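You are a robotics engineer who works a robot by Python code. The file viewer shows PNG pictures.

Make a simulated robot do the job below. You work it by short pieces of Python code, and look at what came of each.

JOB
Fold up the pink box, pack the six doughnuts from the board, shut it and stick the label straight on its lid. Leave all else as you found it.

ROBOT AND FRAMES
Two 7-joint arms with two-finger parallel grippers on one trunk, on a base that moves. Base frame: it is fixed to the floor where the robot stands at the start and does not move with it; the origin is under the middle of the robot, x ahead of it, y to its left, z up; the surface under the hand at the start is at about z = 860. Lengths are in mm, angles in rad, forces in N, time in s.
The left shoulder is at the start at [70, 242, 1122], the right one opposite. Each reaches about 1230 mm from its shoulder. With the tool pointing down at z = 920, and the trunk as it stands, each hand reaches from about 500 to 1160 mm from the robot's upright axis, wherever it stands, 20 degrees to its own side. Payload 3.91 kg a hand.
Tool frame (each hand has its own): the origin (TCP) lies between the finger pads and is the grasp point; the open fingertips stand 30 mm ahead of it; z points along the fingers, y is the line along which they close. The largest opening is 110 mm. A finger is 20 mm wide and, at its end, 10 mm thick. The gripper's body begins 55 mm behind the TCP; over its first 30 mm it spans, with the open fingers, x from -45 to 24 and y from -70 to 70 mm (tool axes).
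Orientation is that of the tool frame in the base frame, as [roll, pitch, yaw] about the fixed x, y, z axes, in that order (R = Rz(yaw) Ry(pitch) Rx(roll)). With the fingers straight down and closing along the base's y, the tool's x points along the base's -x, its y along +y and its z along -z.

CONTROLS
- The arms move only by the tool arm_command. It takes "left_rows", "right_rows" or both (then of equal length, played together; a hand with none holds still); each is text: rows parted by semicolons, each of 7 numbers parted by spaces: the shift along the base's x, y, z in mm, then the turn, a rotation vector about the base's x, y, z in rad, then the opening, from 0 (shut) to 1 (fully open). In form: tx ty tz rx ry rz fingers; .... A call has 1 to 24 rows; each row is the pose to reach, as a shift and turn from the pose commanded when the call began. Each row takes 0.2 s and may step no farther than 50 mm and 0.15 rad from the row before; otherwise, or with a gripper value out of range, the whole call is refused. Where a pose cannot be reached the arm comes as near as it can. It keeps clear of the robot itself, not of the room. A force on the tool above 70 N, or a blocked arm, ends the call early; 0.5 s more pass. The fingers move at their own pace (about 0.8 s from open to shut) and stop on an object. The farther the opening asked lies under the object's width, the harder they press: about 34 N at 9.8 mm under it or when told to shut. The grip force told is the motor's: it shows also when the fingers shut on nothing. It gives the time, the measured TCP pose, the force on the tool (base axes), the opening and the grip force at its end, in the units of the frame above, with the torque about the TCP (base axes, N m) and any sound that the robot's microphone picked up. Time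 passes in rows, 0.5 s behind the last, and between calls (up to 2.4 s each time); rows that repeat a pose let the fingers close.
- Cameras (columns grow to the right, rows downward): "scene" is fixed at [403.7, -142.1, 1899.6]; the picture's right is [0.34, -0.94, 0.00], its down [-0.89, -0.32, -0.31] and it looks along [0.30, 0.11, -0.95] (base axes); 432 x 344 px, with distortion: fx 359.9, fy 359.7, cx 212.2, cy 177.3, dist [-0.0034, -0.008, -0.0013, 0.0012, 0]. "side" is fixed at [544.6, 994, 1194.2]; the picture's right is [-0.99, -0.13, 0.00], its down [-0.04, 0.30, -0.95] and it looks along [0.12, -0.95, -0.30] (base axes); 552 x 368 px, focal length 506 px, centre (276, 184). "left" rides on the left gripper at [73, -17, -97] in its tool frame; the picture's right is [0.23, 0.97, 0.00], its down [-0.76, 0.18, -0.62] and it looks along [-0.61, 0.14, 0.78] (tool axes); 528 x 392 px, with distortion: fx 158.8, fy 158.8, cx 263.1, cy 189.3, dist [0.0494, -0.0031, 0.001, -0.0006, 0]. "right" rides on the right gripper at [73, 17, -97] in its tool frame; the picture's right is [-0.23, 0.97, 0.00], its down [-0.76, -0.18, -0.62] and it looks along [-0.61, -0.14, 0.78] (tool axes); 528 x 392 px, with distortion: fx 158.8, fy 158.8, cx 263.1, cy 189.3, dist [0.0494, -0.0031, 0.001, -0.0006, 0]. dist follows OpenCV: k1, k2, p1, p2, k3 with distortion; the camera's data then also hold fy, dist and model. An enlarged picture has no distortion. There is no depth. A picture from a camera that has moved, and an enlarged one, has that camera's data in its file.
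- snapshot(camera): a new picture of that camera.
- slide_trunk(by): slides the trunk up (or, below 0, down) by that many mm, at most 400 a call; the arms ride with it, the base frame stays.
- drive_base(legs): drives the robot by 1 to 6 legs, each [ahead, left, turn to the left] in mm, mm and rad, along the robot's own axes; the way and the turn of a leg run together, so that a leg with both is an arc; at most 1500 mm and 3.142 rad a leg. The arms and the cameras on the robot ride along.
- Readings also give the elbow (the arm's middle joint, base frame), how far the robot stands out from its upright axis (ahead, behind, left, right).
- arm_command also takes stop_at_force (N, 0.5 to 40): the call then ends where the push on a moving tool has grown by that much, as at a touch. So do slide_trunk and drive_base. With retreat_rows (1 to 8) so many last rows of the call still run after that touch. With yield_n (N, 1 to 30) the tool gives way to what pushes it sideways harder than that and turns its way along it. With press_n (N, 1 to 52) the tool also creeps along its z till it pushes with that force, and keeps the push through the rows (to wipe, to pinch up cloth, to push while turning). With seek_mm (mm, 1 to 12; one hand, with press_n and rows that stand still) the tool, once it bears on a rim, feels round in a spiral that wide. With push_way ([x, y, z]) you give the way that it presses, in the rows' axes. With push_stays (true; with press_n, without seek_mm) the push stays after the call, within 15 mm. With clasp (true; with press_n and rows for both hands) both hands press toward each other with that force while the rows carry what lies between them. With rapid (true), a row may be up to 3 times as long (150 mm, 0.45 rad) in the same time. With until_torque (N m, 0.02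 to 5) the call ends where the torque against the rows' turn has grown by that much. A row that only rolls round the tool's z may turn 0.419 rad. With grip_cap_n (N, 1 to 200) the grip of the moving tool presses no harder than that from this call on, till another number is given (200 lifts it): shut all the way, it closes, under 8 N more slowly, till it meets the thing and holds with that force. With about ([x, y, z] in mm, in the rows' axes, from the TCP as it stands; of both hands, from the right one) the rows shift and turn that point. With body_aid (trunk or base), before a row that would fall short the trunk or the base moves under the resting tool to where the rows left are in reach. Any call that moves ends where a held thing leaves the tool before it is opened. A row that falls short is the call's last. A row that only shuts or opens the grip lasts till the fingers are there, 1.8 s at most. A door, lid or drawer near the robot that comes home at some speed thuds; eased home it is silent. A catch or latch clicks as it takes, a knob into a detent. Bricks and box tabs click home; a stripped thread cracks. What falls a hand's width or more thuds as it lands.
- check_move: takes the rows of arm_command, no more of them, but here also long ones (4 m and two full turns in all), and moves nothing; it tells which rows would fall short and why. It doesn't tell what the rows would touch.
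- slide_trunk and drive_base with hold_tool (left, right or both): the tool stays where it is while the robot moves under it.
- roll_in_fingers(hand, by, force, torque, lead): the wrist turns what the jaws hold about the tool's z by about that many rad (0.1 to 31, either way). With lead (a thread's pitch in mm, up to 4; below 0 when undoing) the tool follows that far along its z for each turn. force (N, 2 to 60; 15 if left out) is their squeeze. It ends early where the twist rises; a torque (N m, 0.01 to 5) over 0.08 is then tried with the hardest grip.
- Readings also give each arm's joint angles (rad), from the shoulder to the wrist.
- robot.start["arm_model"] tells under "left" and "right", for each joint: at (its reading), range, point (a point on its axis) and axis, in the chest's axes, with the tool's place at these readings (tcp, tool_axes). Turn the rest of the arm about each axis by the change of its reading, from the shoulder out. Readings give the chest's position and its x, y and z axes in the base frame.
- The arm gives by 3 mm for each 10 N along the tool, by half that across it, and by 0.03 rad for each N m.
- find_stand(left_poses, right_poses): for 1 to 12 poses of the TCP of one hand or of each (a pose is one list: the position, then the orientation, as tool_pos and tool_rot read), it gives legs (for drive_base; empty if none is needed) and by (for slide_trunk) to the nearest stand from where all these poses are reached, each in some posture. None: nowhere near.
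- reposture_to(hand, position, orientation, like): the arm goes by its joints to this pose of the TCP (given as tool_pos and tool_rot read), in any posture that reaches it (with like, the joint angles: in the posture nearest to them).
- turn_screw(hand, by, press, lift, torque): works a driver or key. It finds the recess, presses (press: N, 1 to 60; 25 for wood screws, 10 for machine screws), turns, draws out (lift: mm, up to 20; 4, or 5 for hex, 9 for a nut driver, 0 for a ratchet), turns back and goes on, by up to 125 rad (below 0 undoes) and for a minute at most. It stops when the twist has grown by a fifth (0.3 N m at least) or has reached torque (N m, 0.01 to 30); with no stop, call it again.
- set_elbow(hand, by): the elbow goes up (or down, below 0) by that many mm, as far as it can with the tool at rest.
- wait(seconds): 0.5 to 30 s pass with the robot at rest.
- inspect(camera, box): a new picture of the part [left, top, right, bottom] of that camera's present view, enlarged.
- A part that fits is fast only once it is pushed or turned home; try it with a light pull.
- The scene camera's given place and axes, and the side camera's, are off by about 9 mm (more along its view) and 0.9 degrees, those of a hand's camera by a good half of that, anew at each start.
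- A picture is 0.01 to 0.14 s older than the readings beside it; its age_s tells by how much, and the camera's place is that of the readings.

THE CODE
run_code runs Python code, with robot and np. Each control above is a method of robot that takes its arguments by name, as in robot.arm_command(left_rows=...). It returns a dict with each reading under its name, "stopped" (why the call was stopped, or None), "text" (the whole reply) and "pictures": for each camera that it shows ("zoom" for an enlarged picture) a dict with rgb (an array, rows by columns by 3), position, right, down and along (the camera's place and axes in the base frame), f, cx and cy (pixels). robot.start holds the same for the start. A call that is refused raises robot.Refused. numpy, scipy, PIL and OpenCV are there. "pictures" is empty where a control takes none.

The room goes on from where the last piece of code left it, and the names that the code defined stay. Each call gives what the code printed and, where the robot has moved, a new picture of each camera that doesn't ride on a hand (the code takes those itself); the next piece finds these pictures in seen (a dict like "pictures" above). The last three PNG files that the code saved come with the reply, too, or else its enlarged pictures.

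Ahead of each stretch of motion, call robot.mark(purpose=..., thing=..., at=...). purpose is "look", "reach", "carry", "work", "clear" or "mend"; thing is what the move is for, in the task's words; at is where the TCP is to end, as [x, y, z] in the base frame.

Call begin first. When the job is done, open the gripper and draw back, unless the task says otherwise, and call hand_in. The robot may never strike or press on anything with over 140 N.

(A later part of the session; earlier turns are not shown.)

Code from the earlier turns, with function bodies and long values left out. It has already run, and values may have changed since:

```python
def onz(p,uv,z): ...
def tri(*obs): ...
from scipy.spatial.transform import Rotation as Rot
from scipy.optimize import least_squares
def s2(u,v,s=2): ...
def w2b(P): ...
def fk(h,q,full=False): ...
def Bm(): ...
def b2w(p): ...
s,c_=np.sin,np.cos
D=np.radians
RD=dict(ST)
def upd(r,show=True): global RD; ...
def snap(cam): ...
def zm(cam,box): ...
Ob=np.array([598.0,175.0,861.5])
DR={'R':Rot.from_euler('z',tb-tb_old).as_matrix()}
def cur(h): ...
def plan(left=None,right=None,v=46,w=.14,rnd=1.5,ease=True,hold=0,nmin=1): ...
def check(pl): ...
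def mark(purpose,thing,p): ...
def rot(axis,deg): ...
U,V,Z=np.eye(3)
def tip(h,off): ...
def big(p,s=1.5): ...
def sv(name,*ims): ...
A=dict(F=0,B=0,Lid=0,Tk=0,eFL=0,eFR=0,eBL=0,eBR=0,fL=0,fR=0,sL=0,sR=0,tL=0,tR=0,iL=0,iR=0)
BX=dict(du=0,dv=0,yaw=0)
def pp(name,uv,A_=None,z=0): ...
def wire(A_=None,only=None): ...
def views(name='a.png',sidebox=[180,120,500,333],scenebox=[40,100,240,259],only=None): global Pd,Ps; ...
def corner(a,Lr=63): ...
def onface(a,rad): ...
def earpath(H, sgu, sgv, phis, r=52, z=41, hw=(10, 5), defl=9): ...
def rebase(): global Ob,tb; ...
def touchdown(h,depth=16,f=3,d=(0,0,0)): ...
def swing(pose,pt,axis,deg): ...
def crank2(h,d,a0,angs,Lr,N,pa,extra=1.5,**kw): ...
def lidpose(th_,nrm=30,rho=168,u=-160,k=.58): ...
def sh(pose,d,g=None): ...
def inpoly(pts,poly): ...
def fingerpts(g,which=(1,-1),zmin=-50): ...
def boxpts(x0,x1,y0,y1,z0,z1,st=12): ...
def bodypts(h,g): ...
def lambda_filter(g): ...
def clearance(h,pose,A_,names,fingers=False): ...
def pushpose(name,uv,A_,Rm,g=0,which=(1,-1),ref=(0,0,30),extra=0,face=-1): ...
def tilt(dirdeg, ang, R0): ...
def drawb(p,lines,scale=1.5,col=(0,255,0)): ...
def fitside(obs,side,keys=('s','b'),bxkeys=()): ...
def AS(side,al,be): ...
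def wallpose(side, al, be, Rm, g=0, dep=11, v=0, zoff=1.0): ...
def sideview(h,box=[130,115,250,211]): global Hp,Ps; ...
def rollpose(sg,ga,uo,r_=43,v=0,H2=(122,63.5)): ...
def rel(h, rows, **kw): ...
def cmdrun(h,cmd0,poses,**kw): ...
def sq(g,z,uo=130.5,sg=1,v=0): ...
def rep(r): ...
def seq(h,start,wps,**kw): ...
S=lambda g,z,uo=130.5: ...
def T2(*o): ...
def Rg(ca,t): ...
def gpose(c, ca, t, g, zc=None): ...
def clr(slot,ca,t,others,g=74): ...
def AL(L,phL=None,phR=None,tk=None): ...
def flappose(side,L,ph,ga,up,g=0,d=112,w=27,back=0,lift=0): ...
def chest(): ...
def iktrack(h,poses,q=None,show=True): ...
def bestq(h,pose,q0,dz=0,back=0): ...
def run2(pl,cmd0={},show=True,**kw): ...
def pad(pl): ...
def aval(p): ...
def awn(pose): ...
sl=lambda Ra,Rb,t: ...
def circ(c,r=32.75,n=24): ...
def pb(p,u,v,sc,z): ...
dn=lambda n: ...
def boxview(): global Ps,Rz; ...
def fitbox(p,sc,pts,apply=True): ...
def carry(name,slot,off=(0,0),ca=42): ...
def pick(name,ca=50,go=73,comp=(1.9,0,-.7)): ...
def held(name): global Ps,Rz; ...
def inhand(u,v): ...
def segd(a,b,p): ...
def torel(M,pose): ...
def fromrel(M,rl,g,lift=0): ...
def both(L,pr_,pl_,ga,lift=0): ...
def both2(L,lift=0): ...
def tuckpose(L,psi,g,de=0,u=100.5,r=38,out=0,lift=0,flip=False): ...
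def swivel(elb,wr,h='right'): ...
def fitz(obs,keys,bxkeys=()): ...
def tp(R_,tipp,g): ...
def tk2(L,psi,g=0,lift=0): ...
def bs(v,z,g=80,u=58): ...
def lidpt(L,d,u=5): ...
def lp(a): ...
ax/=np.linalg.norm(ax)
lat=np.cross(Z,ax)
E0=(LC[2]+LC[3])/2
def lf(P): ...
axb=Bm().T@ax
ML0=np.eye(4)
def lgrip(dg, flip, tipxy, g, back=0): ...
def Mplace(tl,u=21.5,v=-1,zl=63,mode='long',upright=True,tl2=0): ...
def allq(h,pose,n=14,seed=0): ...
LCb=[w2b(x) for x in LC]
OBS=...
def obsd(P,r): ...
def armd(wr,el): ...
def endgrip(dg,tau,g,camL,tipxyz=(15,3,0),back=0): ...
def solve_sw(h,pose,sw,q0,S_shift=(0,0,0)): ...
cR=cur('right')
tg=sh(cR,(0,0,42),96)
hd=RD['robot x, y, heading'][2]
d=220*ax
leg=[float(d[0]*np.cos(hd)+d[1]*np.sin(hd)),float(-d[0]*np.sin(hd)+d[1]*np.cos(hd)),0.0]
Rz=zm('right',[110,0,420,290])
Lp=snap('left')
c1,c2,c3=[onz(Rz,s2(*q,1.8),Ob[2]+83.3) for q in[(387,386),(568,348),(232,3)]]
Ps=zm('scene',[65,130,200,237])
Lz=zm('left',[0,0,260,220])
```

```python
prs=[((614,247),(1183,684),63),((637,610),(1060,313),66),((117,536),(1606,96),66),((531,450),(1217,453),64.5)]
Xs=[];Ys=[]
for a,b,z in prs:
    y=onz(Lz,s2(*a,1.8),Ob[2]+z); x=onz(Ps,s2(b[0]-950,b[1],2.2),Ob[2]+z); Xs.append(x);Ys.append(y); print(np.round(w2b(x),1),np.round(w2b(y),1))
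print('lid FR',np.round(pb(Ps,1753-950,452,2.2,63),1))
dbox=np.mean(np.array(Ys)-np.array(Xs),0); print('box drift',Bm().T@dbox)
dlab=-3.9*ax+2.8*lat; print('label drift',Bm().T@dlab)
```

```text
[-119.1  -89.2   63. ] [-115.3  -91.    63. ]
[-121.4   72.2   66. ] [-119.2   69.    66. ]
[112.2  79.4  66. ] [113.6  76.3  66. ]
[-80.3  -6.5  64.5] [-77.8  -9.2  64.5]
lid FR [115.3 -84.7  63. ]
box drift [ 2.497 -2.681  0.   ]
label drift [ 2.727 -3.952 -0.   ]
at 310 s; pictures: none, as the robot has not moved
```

```python
dr=Bm()@np.array([2.6,-3.2,0]); DR['t']=DR['t']+dr
E0=E0-5.2*ax+4.0*lat+[0,0,-.7]
OBS=[(tuple(np.array(a)+[1.3,-1.2,0]),tuple(np.array(b)+[1.3,-1.2,0])) for a,b in OBS]
OBS[3]=((-450,-50,-90),(-255,200,200))
BX.update(du=-0.7,dv=-10.4,yaw=1.2); rebase(); A.update(AL(91,88,88,87)); A['B']=90; A['Lid']=91
axb=Bm().T@ax; latb=Bm().T@lat; E0b=w2b(E0); ML0=np.eye(4); ML0[:3,:3]=np.stack([axb,latb,Z],1); ML0[:3,3]=E0b
DG=25
def eg(tau,xyz,g,M=None): return fromrel(ML0 if M is None else M,endgrip(DG,tau,g,False,xyz),g)
G0=eg(26,(16.5,3,1),28); Gpre=eg(26,(-4,6,9),28)
cR=cur('right'); print(np.round(lf(b2w(tip('right',(0,0,30))))),np.degrees(np.linalg.norm(Rot.from_matrix(G0[1]@cR[1].T).as_rotvec())))
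l2b=lambda q: E0b+ML0[:3,:3]@np.array(q,float)
rw=[tp(sl(cR[1],G0[1],.5),l2b((8,6,42)),50),tp(sl(cR[1],G0[1],.92),l2b((-4,7,34)),28),Gpre]
right=seq('right',cR,rw,v=20,w=.13,rnd=1.0)
q=np.array(RD['right_joint angles'])
for b in right+[G0]:
    q,el,wr,c=solve_sw('right',b,88,q); P=np.vstack([bodypts('right',b[2]),fingerpts(b[2])])@b[1].T+b[0]; Q=(P-E0b)@ML0[:3,:3]
    dd=np.linalg.norm(np.maximum(np.maximum(np.array([0,-38,-1])-Q,Q-np.array([114,38,0])),0),axis=1).min()
    dp=np.linalg.norm(np.maximum(np.maximum(np.array([24,-58,-80])-Q,Q-np.array([141,58,0])),0),axis=1).min()
    card=((Q[:,1]+87)*c_(D(36))+(Q[:,2]+86)*s(D(36))).min()
    print(np.round(q,2),armd(wr,el),obsd(P,0),'label',round(dd),'printer',round(dp),'card',round(card),'awn',round(awn(b)))
rc=check({'right':right+[G0]})
print(swivel(w2b(RD['right_elbow']),cR[0]-190*cR[1][:,2]))
```

```text
[12.  1. 35.] 119.25177247988509
[ 1.3   1.28 -1.32  1.12 -1.61  1.54 -1.59] [154, 125, 133, 221, 250] [242, 120, 128, 216, 246] label 35 printer 35 card 97 awn 38
[ 1.31  1.27 -1.33  1.06 -1.54  1.58 -1.54] [147, 107, 116, 204, 250] [240, 103, 112, 200, 248] label 33 printer 35 card 99 awn 39
[ 1.32  1.25 -1.34  1.   -1.47  1.61 -1.48] [141, 90, 99, 187, 249] [238, 87, 94, 183, 250] label 31 printer 36 card 102 awn 42
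[ 1.32  1.23 -1.34  0.94 -1.4   1.64 -1.43] [134, 73, 81, 170, 248] [235, 69, 77, 165, 253] label 30 printer 37 card 104 awn 45
[ 1.32  1.22 -1.34  0.88 -1.33  1.67 -1.37] [127, 57, 64, 152, 246] [233, 52, 60, 148, 256] label 29 printer 38 card 107 awn 50
[ 1.32  1.21 -1.34  0.82 -1.25  1.7  -1.3 ] [120, 43, 46, 134, 243] [226, 39, 42, 131, 260] label 29 printer 39 card 110 awn 55
[ 1.31  1.19 -1.33  0.77 -1.18  1.72 -1.24] [113, 30, 30, 117, 240] [218, 26, 26, 113, 265] label 29 printer 40 card 113 awn 62
[ 1.3   1.18 -1.32  0.72 -1.11  1.74 -1.17] [106, 22, 15, 101, 236] [211, 17, 10, 96, 269] label 29 printer 42 card 116 awn 69
[ 1.29  1.17 -1.31  0.68 -1.04  1.75 -1.1 ] [98, 18, 0, 86, 230] [202, 13, 0, 82, 273] label 28 printer 43 card 119 awn 78
[ 1.26  1.17 -1.29  0.64 -0.97  1.76 -1.02] [89, 20, -13, 72, 222] [192, 17, 0, 67, 276] label 26 printer 42 card 120 awn 89
[ 1.23  1.17 -1.26  0.62 -0.9   1.75 -0.93] [80, 28, -25, 60, 212] [181, 24, 0, 55, 271] label 24 printer 42 card 121 awn 101
[ 1.2   1.18 -1.23  0.61 -0.83  1.74 -0.85] [69, 38, -27, 49, 203] [169, 34, 0, 45, 265] label 22 printer 40 card 123 awn 113
[ 1.15  1.19 -1.19  0.61 -0.76  1.72 -0.76] [59, 50, -18, 41, 192] [158, 26, 0, 36, 256] label 21 printer 39 card 124 awn 125
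[ 1.1   1.2  -1.15  0.62 -0.7   1.69 -0.66] [48, 63, -8, 34, 180] [145, 11, 0, 29, 246] label 19 printer 39 card 125 awn 138
[ 1.04  1.22 -1.09  0.64 -0.63  1.64 -0.57] [37, 76, 2, 29, 169] [132, 5, 3, 24, 235] label 18 printer 38 card 126 awn 151
[ 0.96  1.23 -1.02  0.67 -0.58  1.59 -0.48] [28, 89, 15, 26, 153] [118, 12, 19, 22, 218] label 15 printer 35 card 124 awn 170
[ 0.88  1.23 -0.95  0.69 -0.54  1.54 -0.43] [22, 100, 33, 27, 134] [107, 18, 41, 22, 198] label 7 printer 31 card 116 awn 193
[ 0.84  1.23 -0.92  0.69 -0.52  1.52 -0.4 ] [21, 104, 41, 28, 126] [103, 20, 50, 23, 189] label 8 printer 27 card 112 awn 203
[ 0.78  1.24 -0.86  0.77 -0.52  1.46 -0.38] [32, 101, 55, 48, 118] [106, 27, 59, 44, 187] label 5 printer 10 card 105 awn 210
19 rows: every row is in reach
(np.float64(84.07615167042049), array([-156.395, -574.003,  409.477]))
at 310 s; pictures: scene, side
```

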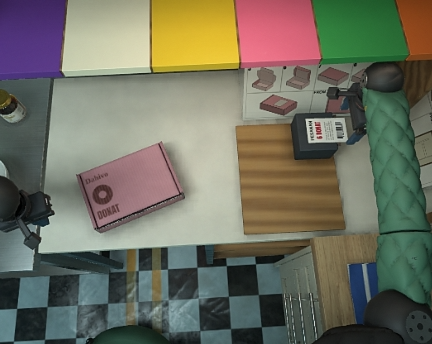

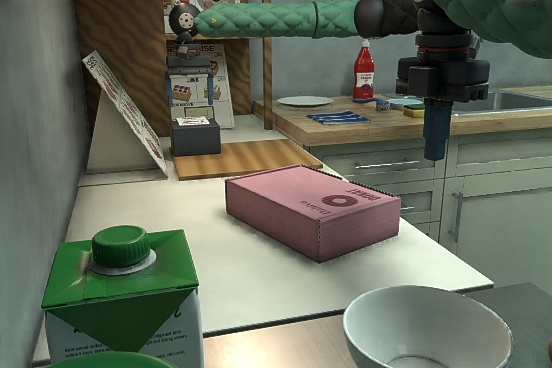

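```python
Gpre=eg(26,(-2,5,8),28)
rw=[tp(sl(cR[1],G0[1],.3),l2b((52,6,40)),50),tp(sl(cR[1],G0[1],.62),l2b((78,8,38)),24),tp(sl(cR[1],G0[1],.88),l2b((58,8,33)),16),tp(G0[1],l2b((14,6,30)),20),tp(G0[1],l2b((-2,5,27)),28),Gpre]
right=seq('right',cR,rw,v=18,w=.13,rnd=1.0)
def audit(rows,sw=86):
    q=np.array(RD['right_joint angles'])
    for b in rows:
        q,el,wr,c=solve_sw('right',b,sw,q); P=np.vstack([bodypts('right',b[2]),fingerpts(b[2])])@b[1].T+b[0]; Q=(P-E0b)@ML0[:3,:3]
        dd=np.linalg.norm(np.maximum(np.maximum(np.array([0,-38,-1])-Q,Q-np.array([114,38,0])),0),axis=1).min()
        dp=np.linalg.norm(np.maximum(np.maximum(np.array([24,-58,-80])-Q,Q-np.array([141,58,0])),0),axis=1).min()
        print(np.round(q,2),armd(wr,el),obsd(P,0),'label',round(dd),'printer',round(dp),'awn',round(awn(b)))
audit(right)
rc=check({'right':right})
```

```text
[ 1.24  1.28 -1.23  1.13 -1.64  1.56 -1.58] [156, 129, 137, 225, 243] [245, 124, 133, 220, 247] label 35 printer 35 awn 38
[ 1.25  1.27 -1.24  1.09 -1.57  1.6  -1.51] [154, 120, 129, 217, 243] [248, 115, 125, 213, 250] label 33 printer 34 awn 39
[ 1.26  1.26 -1.25  1.06 -1.5   1.62 -1.44] [151, 111, 120, 208, 242] [251, 107, 116, 204, 254] label 31 printer 32 awn 41
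[ 1.26  1.25 -1.25  1.03 -1.43  1.65 -1.36] [148, 102, 111, 199, 241] [253, 98, 107, 195, 259] label 29 printer 30 awn 44
[ 1.26  1.24 -1.25  1.   -1.35  1.66 -1.28] [144, 94, 102, 190, 239] [250, 89, 98, 186, 263] label 29 printer 29 awn 47
[ 1.25  1.24 -1.24  0.98 -1.28  1.67 -1.2 ] [140, 85, 92, 180, 236] [245, 81, 88, 176, 267] label 27 printer 27 awn 53
[ 1.23  1.24 -1.22  0.96 -1.21  1.68 -1.12] [134, 77, 82, 169, 232] [237, 73, 78, 164, 269] label 25 printer 25 awn 61
[ 1.2   1.24 -1.2   0.94 -1.14  1.68 -1.04] [127, 70, 72, 158, 228] [228, 66, 68, 153, 271] label 24 printer 24 awn 70
[ 1.17  1.24 -1.18  0.93 -1.06  1.67 -0.95] [120, 65, 64, 148, 221] [219, 61, 59, 144, 274] label 22 printer 22 awn 79
[ 1.13  1.25 -1.14  0.93 -0.99  1.65 -0.87] [114, 63, 56, 140, 213] [209, 59, 52, 136, 277] label 21 printer 21 awn 90
[ 1.08  1.25 -1.1   0.93 -0.93  1.63 -0.78] [106, 62, 49, 133, 205] [198, 58, 44, 128, 271] label 21 printer 21 awn 100
[ 1.03  1.26 -1.06  0.92 -0.86  1.61 -0.71] [96, 61, 38, 121, 195] [184, 57, 33, 116, 264] label 19 printer 19 awn 112
[ 0.98  1.26 -1.01  0.91 -0.8   1.58 -0.63] [85, 64, 30, 109, 185] [170, 59, 26, 105, 257] label 18 printer 18 awn 124
[ 0.92  1.27 -0.95  0.91 -0.74  1.55 -0.56] [75, 70, 26, 99, 174] [155, 66, 21, 95, 248] label 17 printer 17 awn 136
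[ 0.85  1.28 -0.89  0.91 -0.68  1.51 -0.48] [65, 79, 27, 91, 163] [141, 62, 23, 87, 237] label 16 printer 16 awn 149
[ 0.8   1.28 -0.85  0.89 -0.63  1.49 -0.43] [53, 86, 26, 78, 154] [127, 44, 22, 73, 227] label 14 printer 14 awn 161
[ 0.78  1.27 -0.82  0.85 -0.59  1.48 -0.38] [40, 94, 28, 61, 146] [114, 30, 23, 57, 214] label 12 printer 12 awn 172
[ 0.78  1.27 -0.82  0.8  -0.56  1.47 -0.35] [28, 103, 30, 46, 139] [105, 28, 29, 41, 203] label 10 printer 18 awn 181
[ 0.82  1.25 -0.85  0.74 -0.55  1.51 -0.37] [21, 103, 30, 32, 136] [104, 21, 34, 27, 199] label 7 printer 28 awn 187
[ 0.82  1.23 -0.86  0.71 -0.55  1.52 -0.38] [22, 103, 39, 30, 127] [104, 20, 46, 25, 192] label 4 printer 28 awn 198
[ 0.81  1.23 -0.86  0.7  -0.55  1.52 -0.39] [22, 103, 43, 30, 123] [104, 20, 51, 25, 189] label 7 printer 25 awn 204
21 rows: every row is in reach
at 310 s; pictures: scene, side
```

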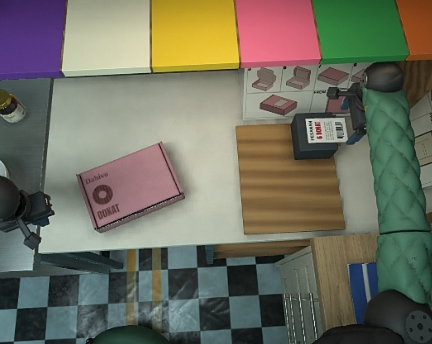

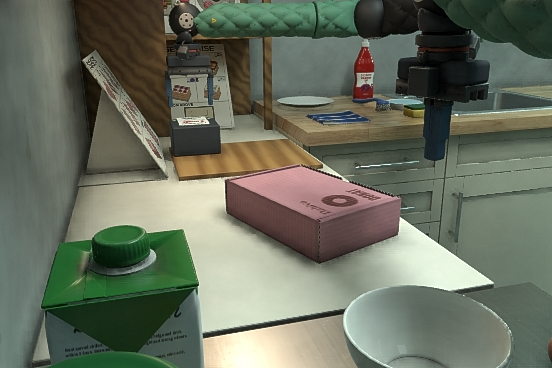

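```python
right=seq('right',cR,rw[:4],v=18,w=.13,rnd=1.0)
mark('reach','label',right[-1][0])
r=run2({'right':right},grip_cap_n=200)
b=cur('right'); print(armd(b[0]-190*b[1][:,2],w2b(RD['right_elbow'])),np.round(lf(b2w(tip('right',(0,0,30)))),1),RD['right_joint angles'])
LCb=[l2b(q) for q in[(0,38,0),(0,-38,0),(114,-38,0),(114,38,0)]]
Rz=zm('right',[130,60,400,300]); Pq=zm('side',[150,20,310,150]); Pw=zm('scene',[290,70,432,250])
sv('a.png',drawb(Rz,[LCb+LCb[:1]],1.6),big(Pq,1.7)); sv('b.png',drawb(Pw,[LCb+LCb[:1]],2.3))
```

```text
t=314.6 stopped=None
 L tcp [-212.8  -38.7  182.5] z [-0.002 -0.009 -1.   ] gap 0.1 F [0.3 0.  0.3] T [ 0.01 -0.01  0.01] g 0 elb [-699.   79.  287.]
 R tcp [ 635.9 -119.2  124.6] z [-0.612  0.681 -0.401] gap 20.0 F [-0.6  0.8  0.4] T [ 0.03  0.01 -0.02] g 0 elb [ 364. -570.  293.] 
[28, 102, 31, 45, 140] [13.2  4.7 29.3] [0.747, 1.274, -0.777, 0.82, -0.557, 1.473, -0.335]
at 315 s; pictures: scene, side, a.png, b.png
```

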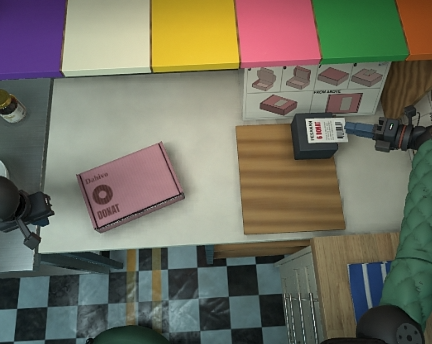

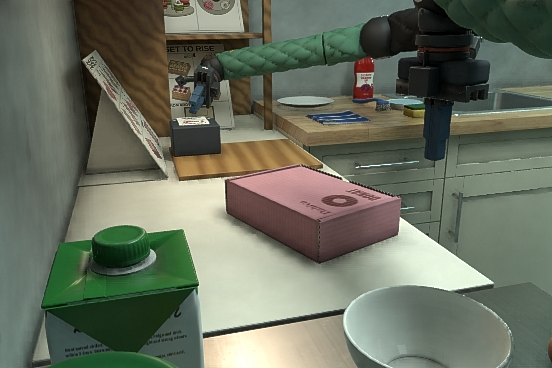

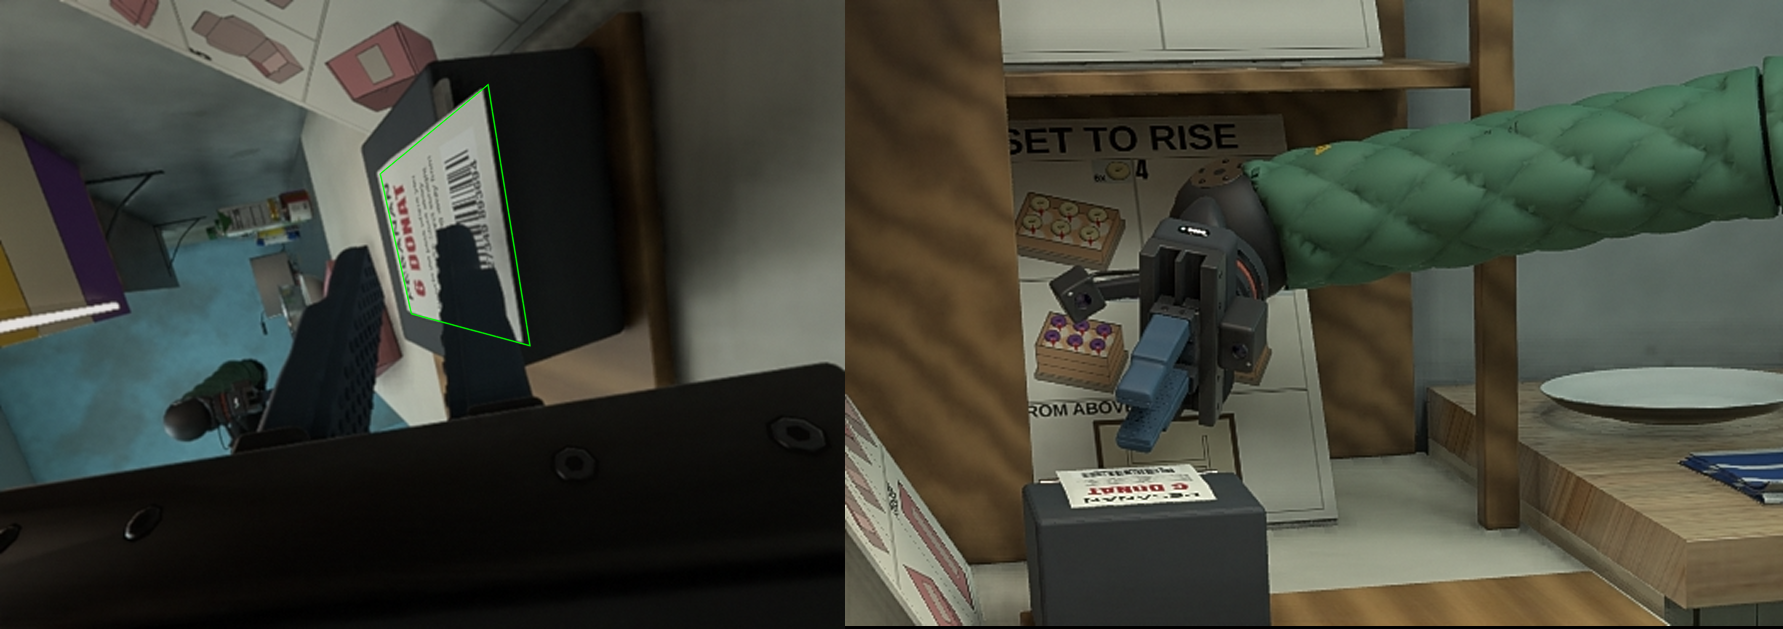

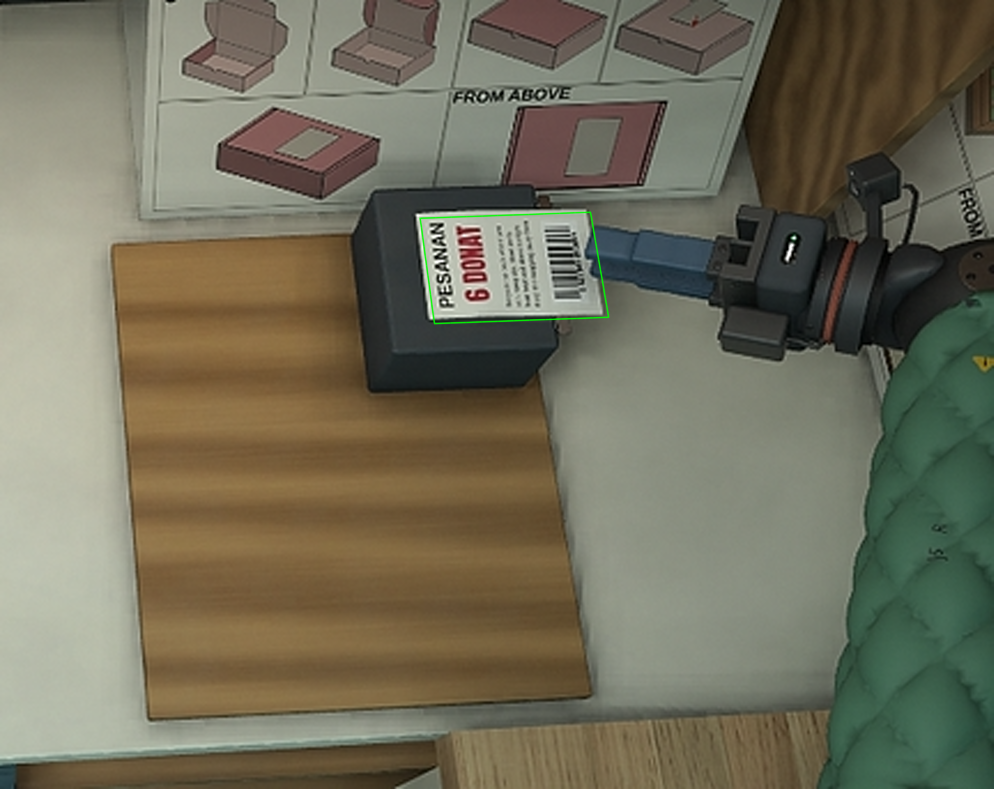

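```python
E0=E0+1.6*ax-.8*lat; E0b=w2b(E0); ML0[:3,3]=E0b
G0=eg(26,(17,3,1.5),28)
rw=[eg(26,(-2,5,27),28),eg(26,(-2,5,6),28),G0]
right=seq('right',cur('right'),rw,v=9,w=.13,rnd=.8)
mark('reach','label',G0[0])
r=run2({'right':right})
print(np.round(lf(b2w(tip('right',(0,0,30)))),1))
LCb=[l2b(q) for q in[(0,38,0),(0,-38,0),(114,-38,0),(114,38,0)]]
Rz=zm('right',[180,80,350,290]); Pq=zm('side',[168,92,228,132])
sv('a.png',drawb(Rz,[LCb+LCb[:1]],1.7),big(Pq,1.7))
```

```text
t=317.2 stopped=None
 L tcp [-212.6  -38.7  182.6] z [-0.002 -0.007 -1.   ] gap 0.1 F [ 0.3 -0.3  0.1] T [-0.04 -0.01 -0.02] g 0 elb [-699.   79.  287.]
 R tcp [ 629.8 -117.1   95.6] z [-0.611  0.686 -0.396] gap 27.9 F [-0.4 -0.3  1. ] T [-0.01 -0.02  0.02] g 0 elb [ 361. -568.  281.] 
[18.1  5.6  0.4]
at 317 s; pictures: scene, side, a.png
```

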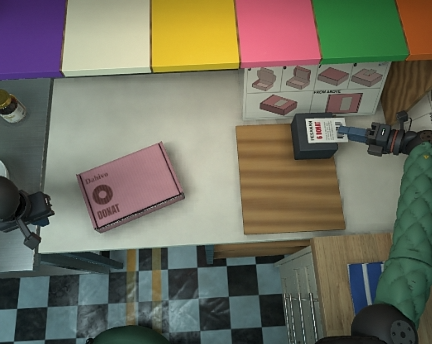

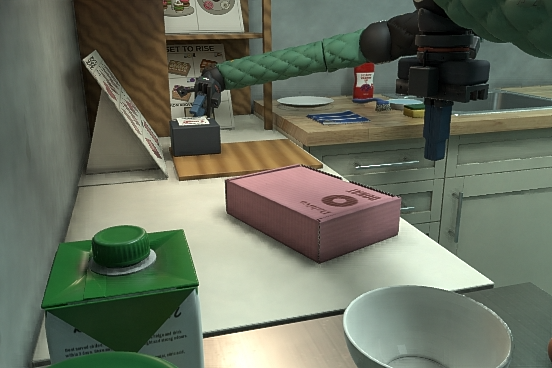

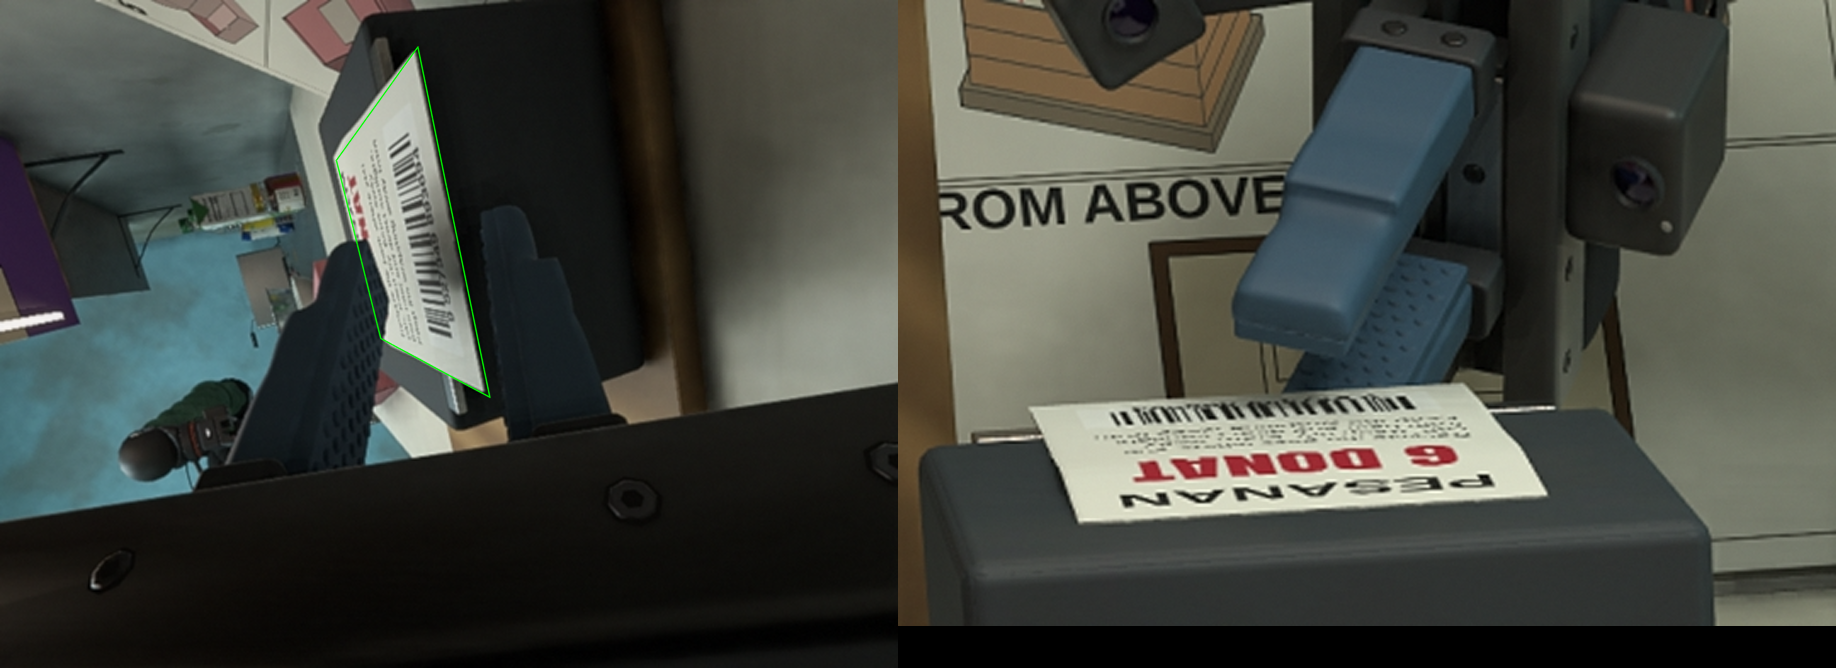

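```python
right=[eg(26,(18,3,2),22),eg(26,(18,1,3.5),15),eg(26,(18,0.5,5),8),eg(26,(18,0.5,6),2),eg(26,(18,0.5,6),0),eg(26,(18,0.5,6),0)]
mark('reach','label',right[-1][0])
r=run2({'right':right})
print(np.round(lf(b2w(tip('right',(0,0,30)))),1))
Rz=zm('right',[180,80,350,290]); Pq=zm('side',[168,92,228,132]); Pz=zm('scene',[295,102,367,160])
sv('a.png',big(Rz,1.7),big(Pq,1.7)); sv('b.png',drawb(Pz,[LCb+LCb[:1]],2.1))
```

```text
t=318.6 stopped=None
 L tcp [-213.6  -38.6  183.2] z [-0.002 -0.007 -1.   ] gap 0.1 F [0.1 0.2 0.2] T [-0.01  0.01 -0.02] g 0 elb [-698.   77.  289.]
 R tcp [ 630.8 -111.   104.9] z [-0.617  0.687 -0.384] gap 0.5 F [-5.2  0.   9.1] T [0.05 0.48 0.05] g 34 elb [ 359. -559.  278.] 
[19.5 -0.6 10.1]
at 319 s; pictures: scene, side, a.png, b.png
```

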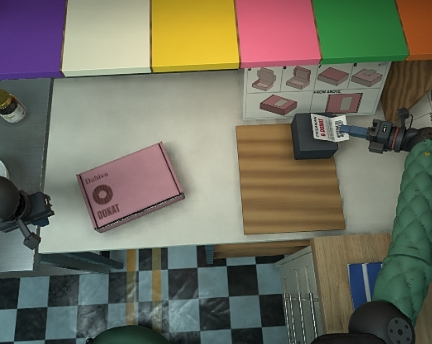

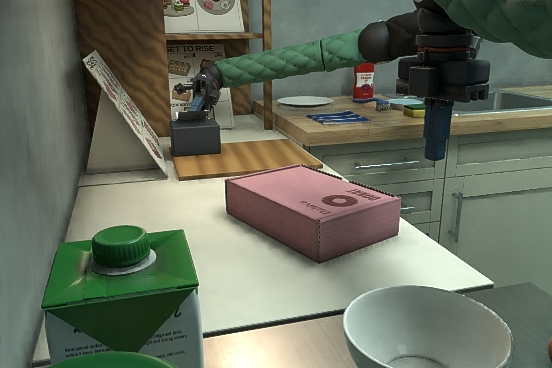

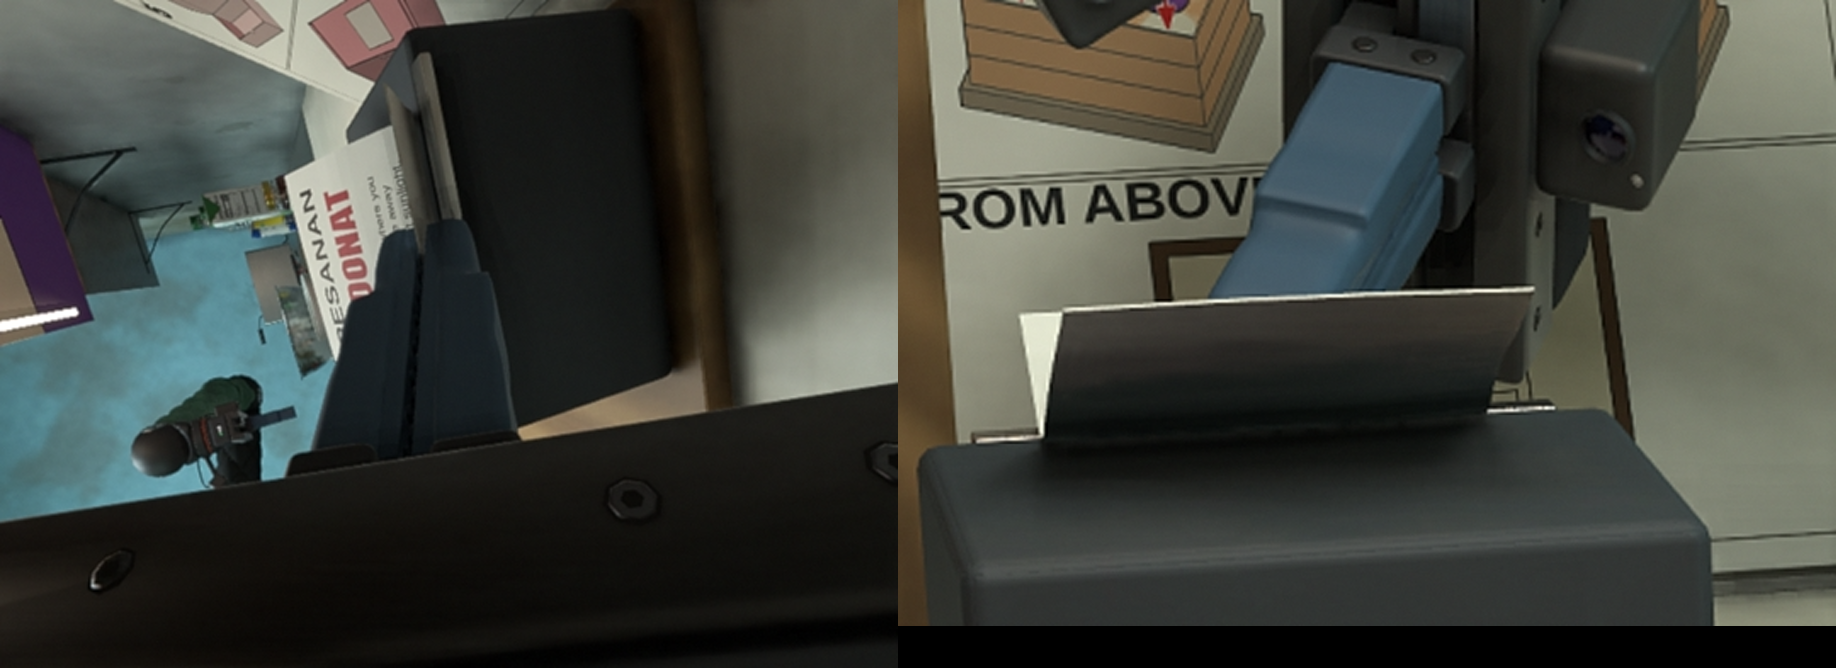

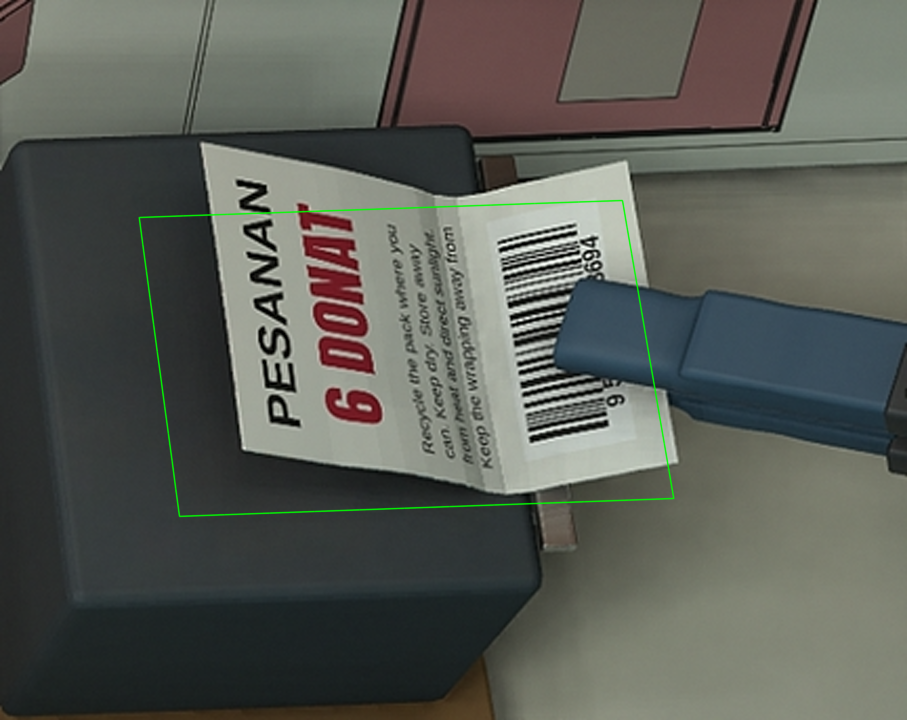

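```python
cR=cur('right')
rw=[eg(24,(20,0,22),0),eg(18,(42,0,50),0),eg(15,(75,0,68),0)]
right=seq('right',cR,rw,v=12,w=.1,rnd=1.0)
audit(right[::2]+right[-1:])
mark('carry','label',right[-1][0])
r=run2({'right':right},cmd0={'right':sh(cR,(0.8,0,-2.2))})
print(np.round(lf(b2w(tip('right',(0,0,30)))),1))
Rz=zm('right',[150,60,380,300]); Pq=zm('side',[150,70,240,135]); Pz=zm('scene',[280,85,370,157])
sv('a.png',big(Rz,1.7),big(Pq,1.7)); sv('b.png',big(Pz,2.1))
```

```text
[ 0.79  1.23 -0.84  0.76 -0.53  1.48 -0.36] [35, 98, 49, 49, 125] [110, 25, 49, 45, 195] label 4 printer 6 awn 200
[ 0.78  1.25 -0.83  0.8  -0.48  1.48 -0.32] [37, 98, 44, 55, 131] [110, 29, 41, 50, 200] label 24 printer 24 awn 191
[ 0.75  1.26 -0.8   0.85 -0.43  1.46 -0.28] [42, 99, 42, 66, 134] [111, 36, 39, 61, 203] label 41 printer 41 awn 186
[ 0.7   1.28 -0.75  0.93 -0.4   1.43 -0.25] [51, 101, 45, 83, 137] [114, 49, 40, 79, 206] label 32 printer 46 awn 181
[ 0.67  1.29 -0.73  0.96 -0.38  1.4  -0.23] [57, 104, 48, 93, 138] [117, 59, 44, 89, 207] label 29 printer 39 awn 179
[ 0.67  1.29 -0.73  0.96 -0.38  1.4  -0.23] [57, 104, 48, 93, 138] [117, 59, 44, 89, 207] label 29 printer 39 awn 179
t=320.7 stopped=None
 L tcp [-213.4  -38.5  183.3] z [-0.002 -0.007 -1.   ] gap 0.1 F [-0.1 -0.   0.3] T [-0.03 -0.01 -0.01] g 0 elb [-697.   80.  289.]
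 R tcp [580.6 -94.  158.8] z [-0.661  0.709 -0.247] gap 0.4 F [-0.4 -0.9  0. ] T [ 0.02 -0.02  0.02] g 34 elb [ 366. -599.  302.] 
[74.   1.4 68.1]
at 321 s; pictures: scene, side, a.png, b.png
```

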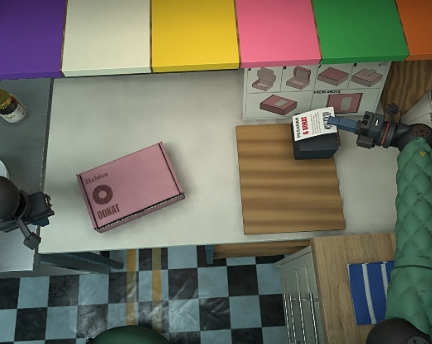

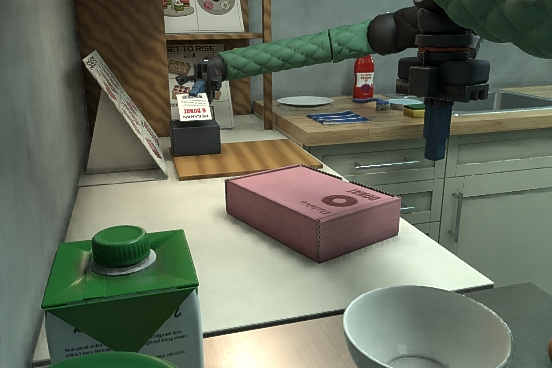

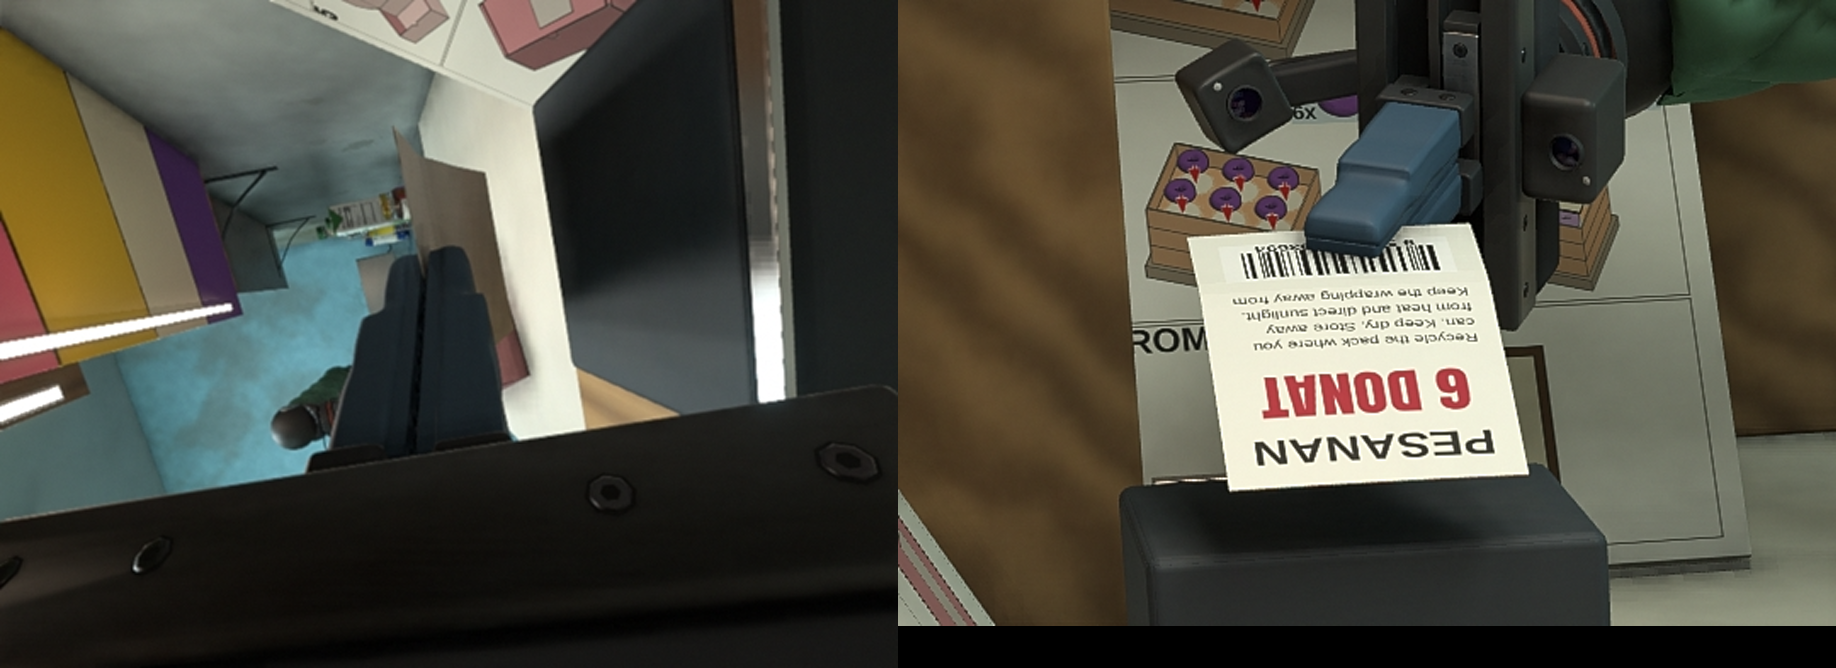

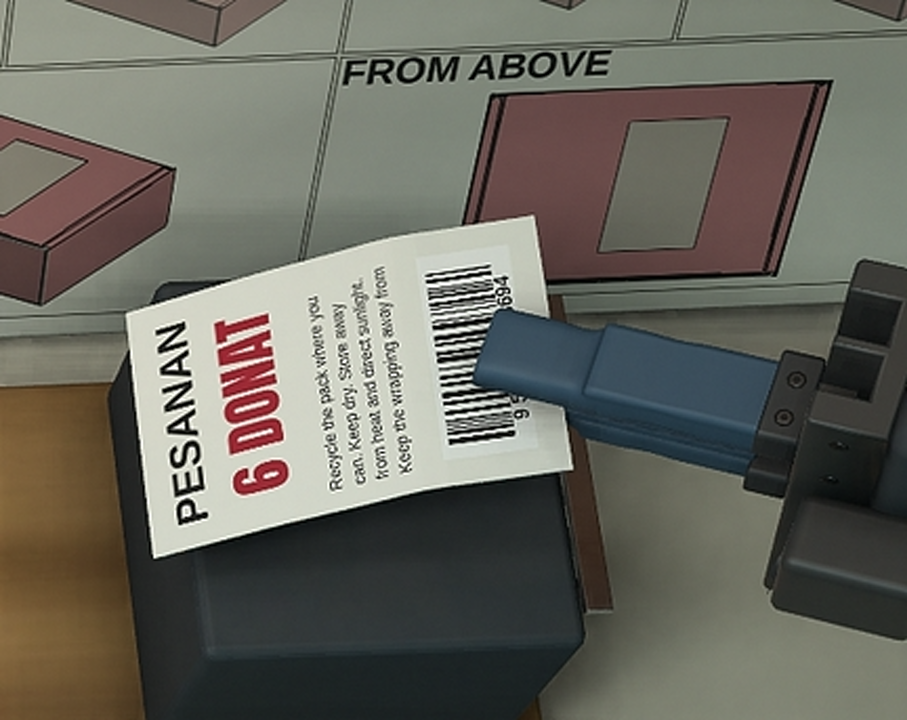

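```python
cR=cur('right'); tp0=tip('right',(0,0,30)); Qs=[]
for n,a,b in [('far back',(126,313),(1229,491)),('far front',(155,558),(1528,474)),('near front',(572,470),(1473,223)),('near back',(534,215),(1188,237))]:
    X,e=tri((Pz,s2(*a,2.1)),(Pq,s2(b[0]-898,b[1],1.7))); Qs.append(lf(X)); print(n,lf(X),np.round(e,1))
Qs=np.array(Qs)
print('near edge yaw',np.degrees(np.arctan2(*(Qs[2]-Qs[3])[[0,1]])),'far edge yaw',np.degrees(np.arctan2(*(Qs[1]-Qs[0])[[0,1]])),'roll',np.degrees(np.arctan2((Qs[2]-Qs[3])[2],76)),np.degrees(np.arctan2((Qs[1]-Qs[0])[2],76)))
m=(Qs[0]+Qs[1]-Qs[2]-Qs[3])/2; print('chord',m,np.linalg.norm(m),np.degrees(np.arctan2(m[1],m[0])),np.degrees(np.arctan2(-m[2],m[0])))
print('tip',lf(b2w(tp0)),'pad normal',ML0[:3,:3].T@cR[1][:,1],RD['right_joint angles'])
X,e=tri((Pz,s2(478,383,2.1)),(Pq,s2(1382-898,255,1.7))); print('upper pad front corner seen',lf(X),e,'model',lf(b2w(tip('right',(-10,0,30)))))
```

```text
far back [157.3 -39.1  19.8] [0.4 0.4]
far front [157.5  36.8  19.5] [0.4 0.4]
near front [58.  38.3 71. ] [0.7 0.7]
near back [ 56.9 -38.1  70.6] [0.6 0.6]
near edge yaw 0.8248822377002198 far edge yaw 0.15097667168158269 roll 0.3015539498682828 -0.22616637602756084
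chord [ 99.95  -1.25 -51.15] 112.28484982400788 -0.7165181672310909 27.101363263991267
tip [74.   1.4 68.1] pad normal [-0.272  0.002 -0.962] [0.668, 1.325, -0.756, 0.998, -0.349, 1.382, -0.253]
upper pad front corner seen [78.  10.5 66.6] [1.3218553508870838, 1.3218553508870967] model [78.1 10.5 66.9]
at 321 s; pictures: none, as the robot has not moved
```

```python
MLh=np.eye(4); MLh[:3,:3]=ML0[:3,:3]@rot(Z,-.55)@rot(V,15.8); MLh[:3,3]=l2b((57.5,0.1,70.8))
relH=torel(MLh,cur('right')); print(np.round(relH[0],1))
UL,VL=21.5,0.0
zlid=lambda v: 64.1+(v+39)*0.018
def labpose(tau,ve,ze,u=UL,yaw=0,g=0):
    # the label's near end centre at (u,ve,ze), its tab sloping down toward the back by tau
    M=np.eye(4); M[:3,:3]=rot(Z,yaw)@np.stack([V,-U,Z],1)@rot(V,tau); M[:3,3]=(u,ve,ze); return fromrel(M,relH,g)
def chord(tau,droop=17.):
    b=tau+droop*c_(D(tau+12))/c_(D(28))
    return 38*c_(D(tau))+75.5*c_(D(b)),38*s(D(tau))+75.5*s(D(b))
TAU=22; ch=chord(TAU); print(ch,chord(15.8))
PRE=labpose(TAU,VL+57-ch[0],zlid(57)+ch[1]+22)
def solve_f(pose,sw,q0):
    c,Rc=chest(); p,R,g=pose; P=Rc.T@(b2w(p)-c); Rm=Rc.T@Bm()@R; S=w2b(c+Rc@fk('right',np.zeros(7),True)[2][1])
    def rs(q):
        p_,r_,pts,_=fk('right',q,True); el=w2b(c+Rc@pts[3]); wr=w2b(c+Rc@pts[5])
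        a=(wr-S)/np.linalg.norm(wr-S); e=el-S; e=e-a*(e@a); d0=-Z+a*a[2]; d0/=np.linalg.norm(d0); d1=np.cross(d0,a)
        if d1[0]<0: d1=-d1
        return np.r_[(P-p_)/100,Rot.from_matrix(Rm@r_.T).as_rotvec(),np.arctan2(e@d1,e@d0)-D(sw)]
    so=least_squares(rs,q0,max_nfev=80); return so.x,so.cost
for sw in(60,80,100):
    print(sw,*[np.round(solve_f(p_,sw,[1,1,-1.3,2.3,.2,-1.6,-.4])[0],2) for p_ in(PRE,labpose(35,-50,92))])
qT=solve_f(PRE,82,[1,1,-1.3,2.3,.2,-1.6,-.4])[0]; qS=np.array(RD['right_joint angles']); c,Rc=chest()
def jpath(qS,qT,n=13):
    for t in np.linspace(0,1,n):
        q=qS+(qT-qS)*t; p_,r_,pts,_=fk('right',q,True); pose=(w2b(c+Rc@p_),Bm().T@Rc@r_,0)
        Rl=pose[1]@relH[1].T; o=pose[0]-Rl@relH[0]; far=o+Rl@np.array([110,0,-22.])
        el,wr=w2b(c+Rc@pts[3]),w2b(c+Rc@pts[5])
        print(round(t,2),'tcp',np.round(pose[0]),'far end',np.round(far),'a',round(aval(far)),'card',round(((lf(b2w(far))[1]+87)*c_(D(36))+(far[2]+2)*s(D(36)))),armd(wr,el),'awn',round(awn(pose)))
jpath(qS,qT)
```

```text
[-10.7  14.    1.8]
(np.float64(94.75858674779289), np.float64(60.678057687474116)) (np.float64(100.00460403894974), np.float64(51.28044669682297))
60 [ 0.34  0.9  -0.7   2.46 -0.2  -1.46 -0.56] [ 0.33  0.89 -0.72  2.42 -0.06 -1.55 -0.66]
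80 [ 0.82  1.08 -1.25  2.46 -0.14 -1.52 -0.23] [ 0.8   1.06 -1.27  2.42  0.03 -1.55 -0.32]
100 [ 1.49  1.06 -1.99  2.46 -0.06 -1.56  0.11] [ 1.45  1.05 -1.98  2.42  0.11 -1.53  0.02]
0.0 tcp [ 582. -101.  162.] far end [485. -47. 107.] a 742 card 138 [50, 111, 42, 90, 144] awn 176
0.08 tcp [539. -36. 150.] far end [449.  28.  94.] a 800 card 84 [106, 120, 104, 162, 136] awn 184
0.17 tcp [491.  19. 140.] far end [409.  93.  85.] a 846 card 41 [158, 167, 168, 237, 128] awn 195
0.25 tcp [439.  64. 133.] far end [365. 147.  79.] a 881 card 10 [203, 233, 210, 295, 121] awn 205
0.33 tcp [385.  98. 129.] far end [319. 188.  76.] a 903 card -10 [239, 307, 244, 340, 115] awn 212
0.42 tcp [329. 119. 126.] far end [272. 217.  75.] a 913 card -19 [266, 380, 266, 375, 110] awn 217
0.5 tcp [273. 129. 125.] far end [226. 232.  75.] a 911 card -17 [274, 436, 272, 391, 108] awn 220
0.58 tcp [218. 127. 126.] far end [181. 234.  75.] a 896 card -5 [279, 481, 277, 397, 116] awn 223
0.67 tcp [166. 113. 128.] far end [139. 222.  76.] a 871 card 16 [279, 515, 277, 397, 122] awn 229
0.75 tcp [118.  88. 131.] far end [101. 198.  77.] a 834 card 46 [279, 525, 277, 396, 125] awn 241
0.83 tcp [ 75.  52. 137.] far end [ 68. 161.  79.] a 788 card 84 [279, 526, 278, 396, 122] awn 260
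0.92 tcp [ 37.   7. 144.] far end [ 41. 114.  82.] a 734 card 130 [279, 521, 279, 396, 120] awn 286
1.0 tcp [  8. -47. 154.] far end [22. 56. 87.] a 673 card 182 [280, 517, 281, 396, 118] awn 321
at 321 s; pictures: none, as the robot has not moved
```

```python
cR=cur('right'); S1=(cR[0]+190*axb+55*latb+[0,0,45],cR[1],0)
PRE=labpose(TAU,VL+57-ch[0]+8,zlid(57)+ch[1]+42)
q1=solve_f(S1,92,qS)[0]; qT=solve_f(PRE,84,[1,1,-1.3,2.3,.2,-1.6,-.4])[0]; print(np.round(q1,2),np.round(qT,2))
jpath(q1,qT)
print(cur('left')[0])
```

```text
[-0.06  1.46 -0.11  1.61 -0.32  0.95 -0.14] [ 1.    1.09 -1.4   2.46 -0.08 -1.54 -0.17]
0.0 tcp [384. -78. 204.] far end [287. -24. 148.] a 693 card 202 [179, 260, 180, 277, 179] awn 155
0.08 tcp [355. -45. 191.] far end [265.  21. 139.] a 727 card 169 [209, 298, 211, 313, 159] awn 173
0.17 tcp [325. -16. 181.] far end [242.  62. 133.] a 757 card 141 [240, 341, 241, 346, 142] awn 189
0.25 tcp [293.   9. 173.] far end [218.  97. 129.] a 781 card 119 [268, 389, 268, 377, 129] awn 202
0.33 tcp [260.  29. 167.] far end [193. 125. 125.] a 799 card 103 [291, 439, 290, 404, 122] awn 212
0.42 tcp [225.  44. 163.] far end [168. 146. 122.] a 809 card 93 [307, 483, 302, 423, 122] awn 220
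0.5 tcp [189.  52. 161.] far end [141. 159. 119.] a 812 card 89 [304, 515, 300, 421, 124] awn 227
0.58 tcp [153.  54. 160.] far end [115. 164. 116.] a 807 card 91 [301, 540, 297, 418, 127] awn 233
0.67 tcp [117.  49. 160.] far end [ 90. 160. 113.] a 795 card 99 [292, 554, 290, 410, 127] awn 240
0.75 tcp [ 84.  37. 161.] far end [ 66. 148. 110.] a 775 card 113 [285, 544, 283, 403, 126] awn 250
0.83 tcp [ 54.  18. 164.] far end [ 46. 128. 107.] a 749 card 133 [279, 532, 277, 396, 129] awn 264
0.92 tcp [ 28.  -7. 168.] far end [ 31.  99. 106.] a 717 card 158 [275, 517, 273, 391, 135] awn 282
1.0 tcp [  8. -39. 174.] far end [ 22.  64. 107.] a 681 card 188 [272, 503, 271, 388, 144] awn 303
[-213.354  -38.548  183.3  ]
at 321 s; pictures: none, as the robot has not moved
```

```python
mark('carry','label',PRE[0])
r=run2(plan(right=[S1],v=36))
qS=np.array(RD['right_joint angles']); print(qS); c,Rc=chest()
qT=solve_f(PRE,84,[1,1,-1.3,2.3,.2,-1.6,-.4])[0]
ok=True
for t in np.linspace(0,1,13):
    p_,r_=fk('right',qS+(qT-qS)*t); pose=(w2b(c+Rc@p_),Bm().T@Rc@r_); Rl=pose[1]@relH[1].T; far=pose[0]-Rl@relH[0]+Rl@np.array([110,0,-22.]); ok&=far[2]>92
print(ok)
if ok and not r['stopped']:
    rpy=Rot.from_matrix(Bm()@PRE[1]).as_euler('xyz')
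    r=upd(robot.reposture_to(hand='right',position=[float(x) for x in b2w(PRE[0])],orientation=[float(x) for x in rpy],like=[float(x) for x in qT]))
    print(np.round(PRE[0],1),RD['right_joint angles'])
Ps=zm('scene',[65,125,205,236]); Pd=zm('side',[215,100,425,280]); Lz=zm('left',[0,0,260,220])
sv('a.png',big(Ps,2.2),big(Pd,1.8)); sv('b.png',big(Lz,1.8))
```

```text
t=322.6 stopped=None
 L tcp [-214.8  -39.1  182.5] z [-0.002 -0.009 -1.   ] gap 0.1 F [0.7 0.3 0.7] T [-0.03 -0.    0.02] g 0 elb [-698.   74.  286.]
 R tcp [384.4 -78.  205.8] z [-0.66   0.71  -0.247] gap 0.4 F [ 0.5 -0.6  0.5] T [-0.01  0.04  0.01] g 34 elb [ 366. -683.  394.] 
[ 0.478  1.562 -0.747  1.62  -0.134  0.925 -0.279]
False
at 323 s; pictures: scene, side, a.png, b.png
```

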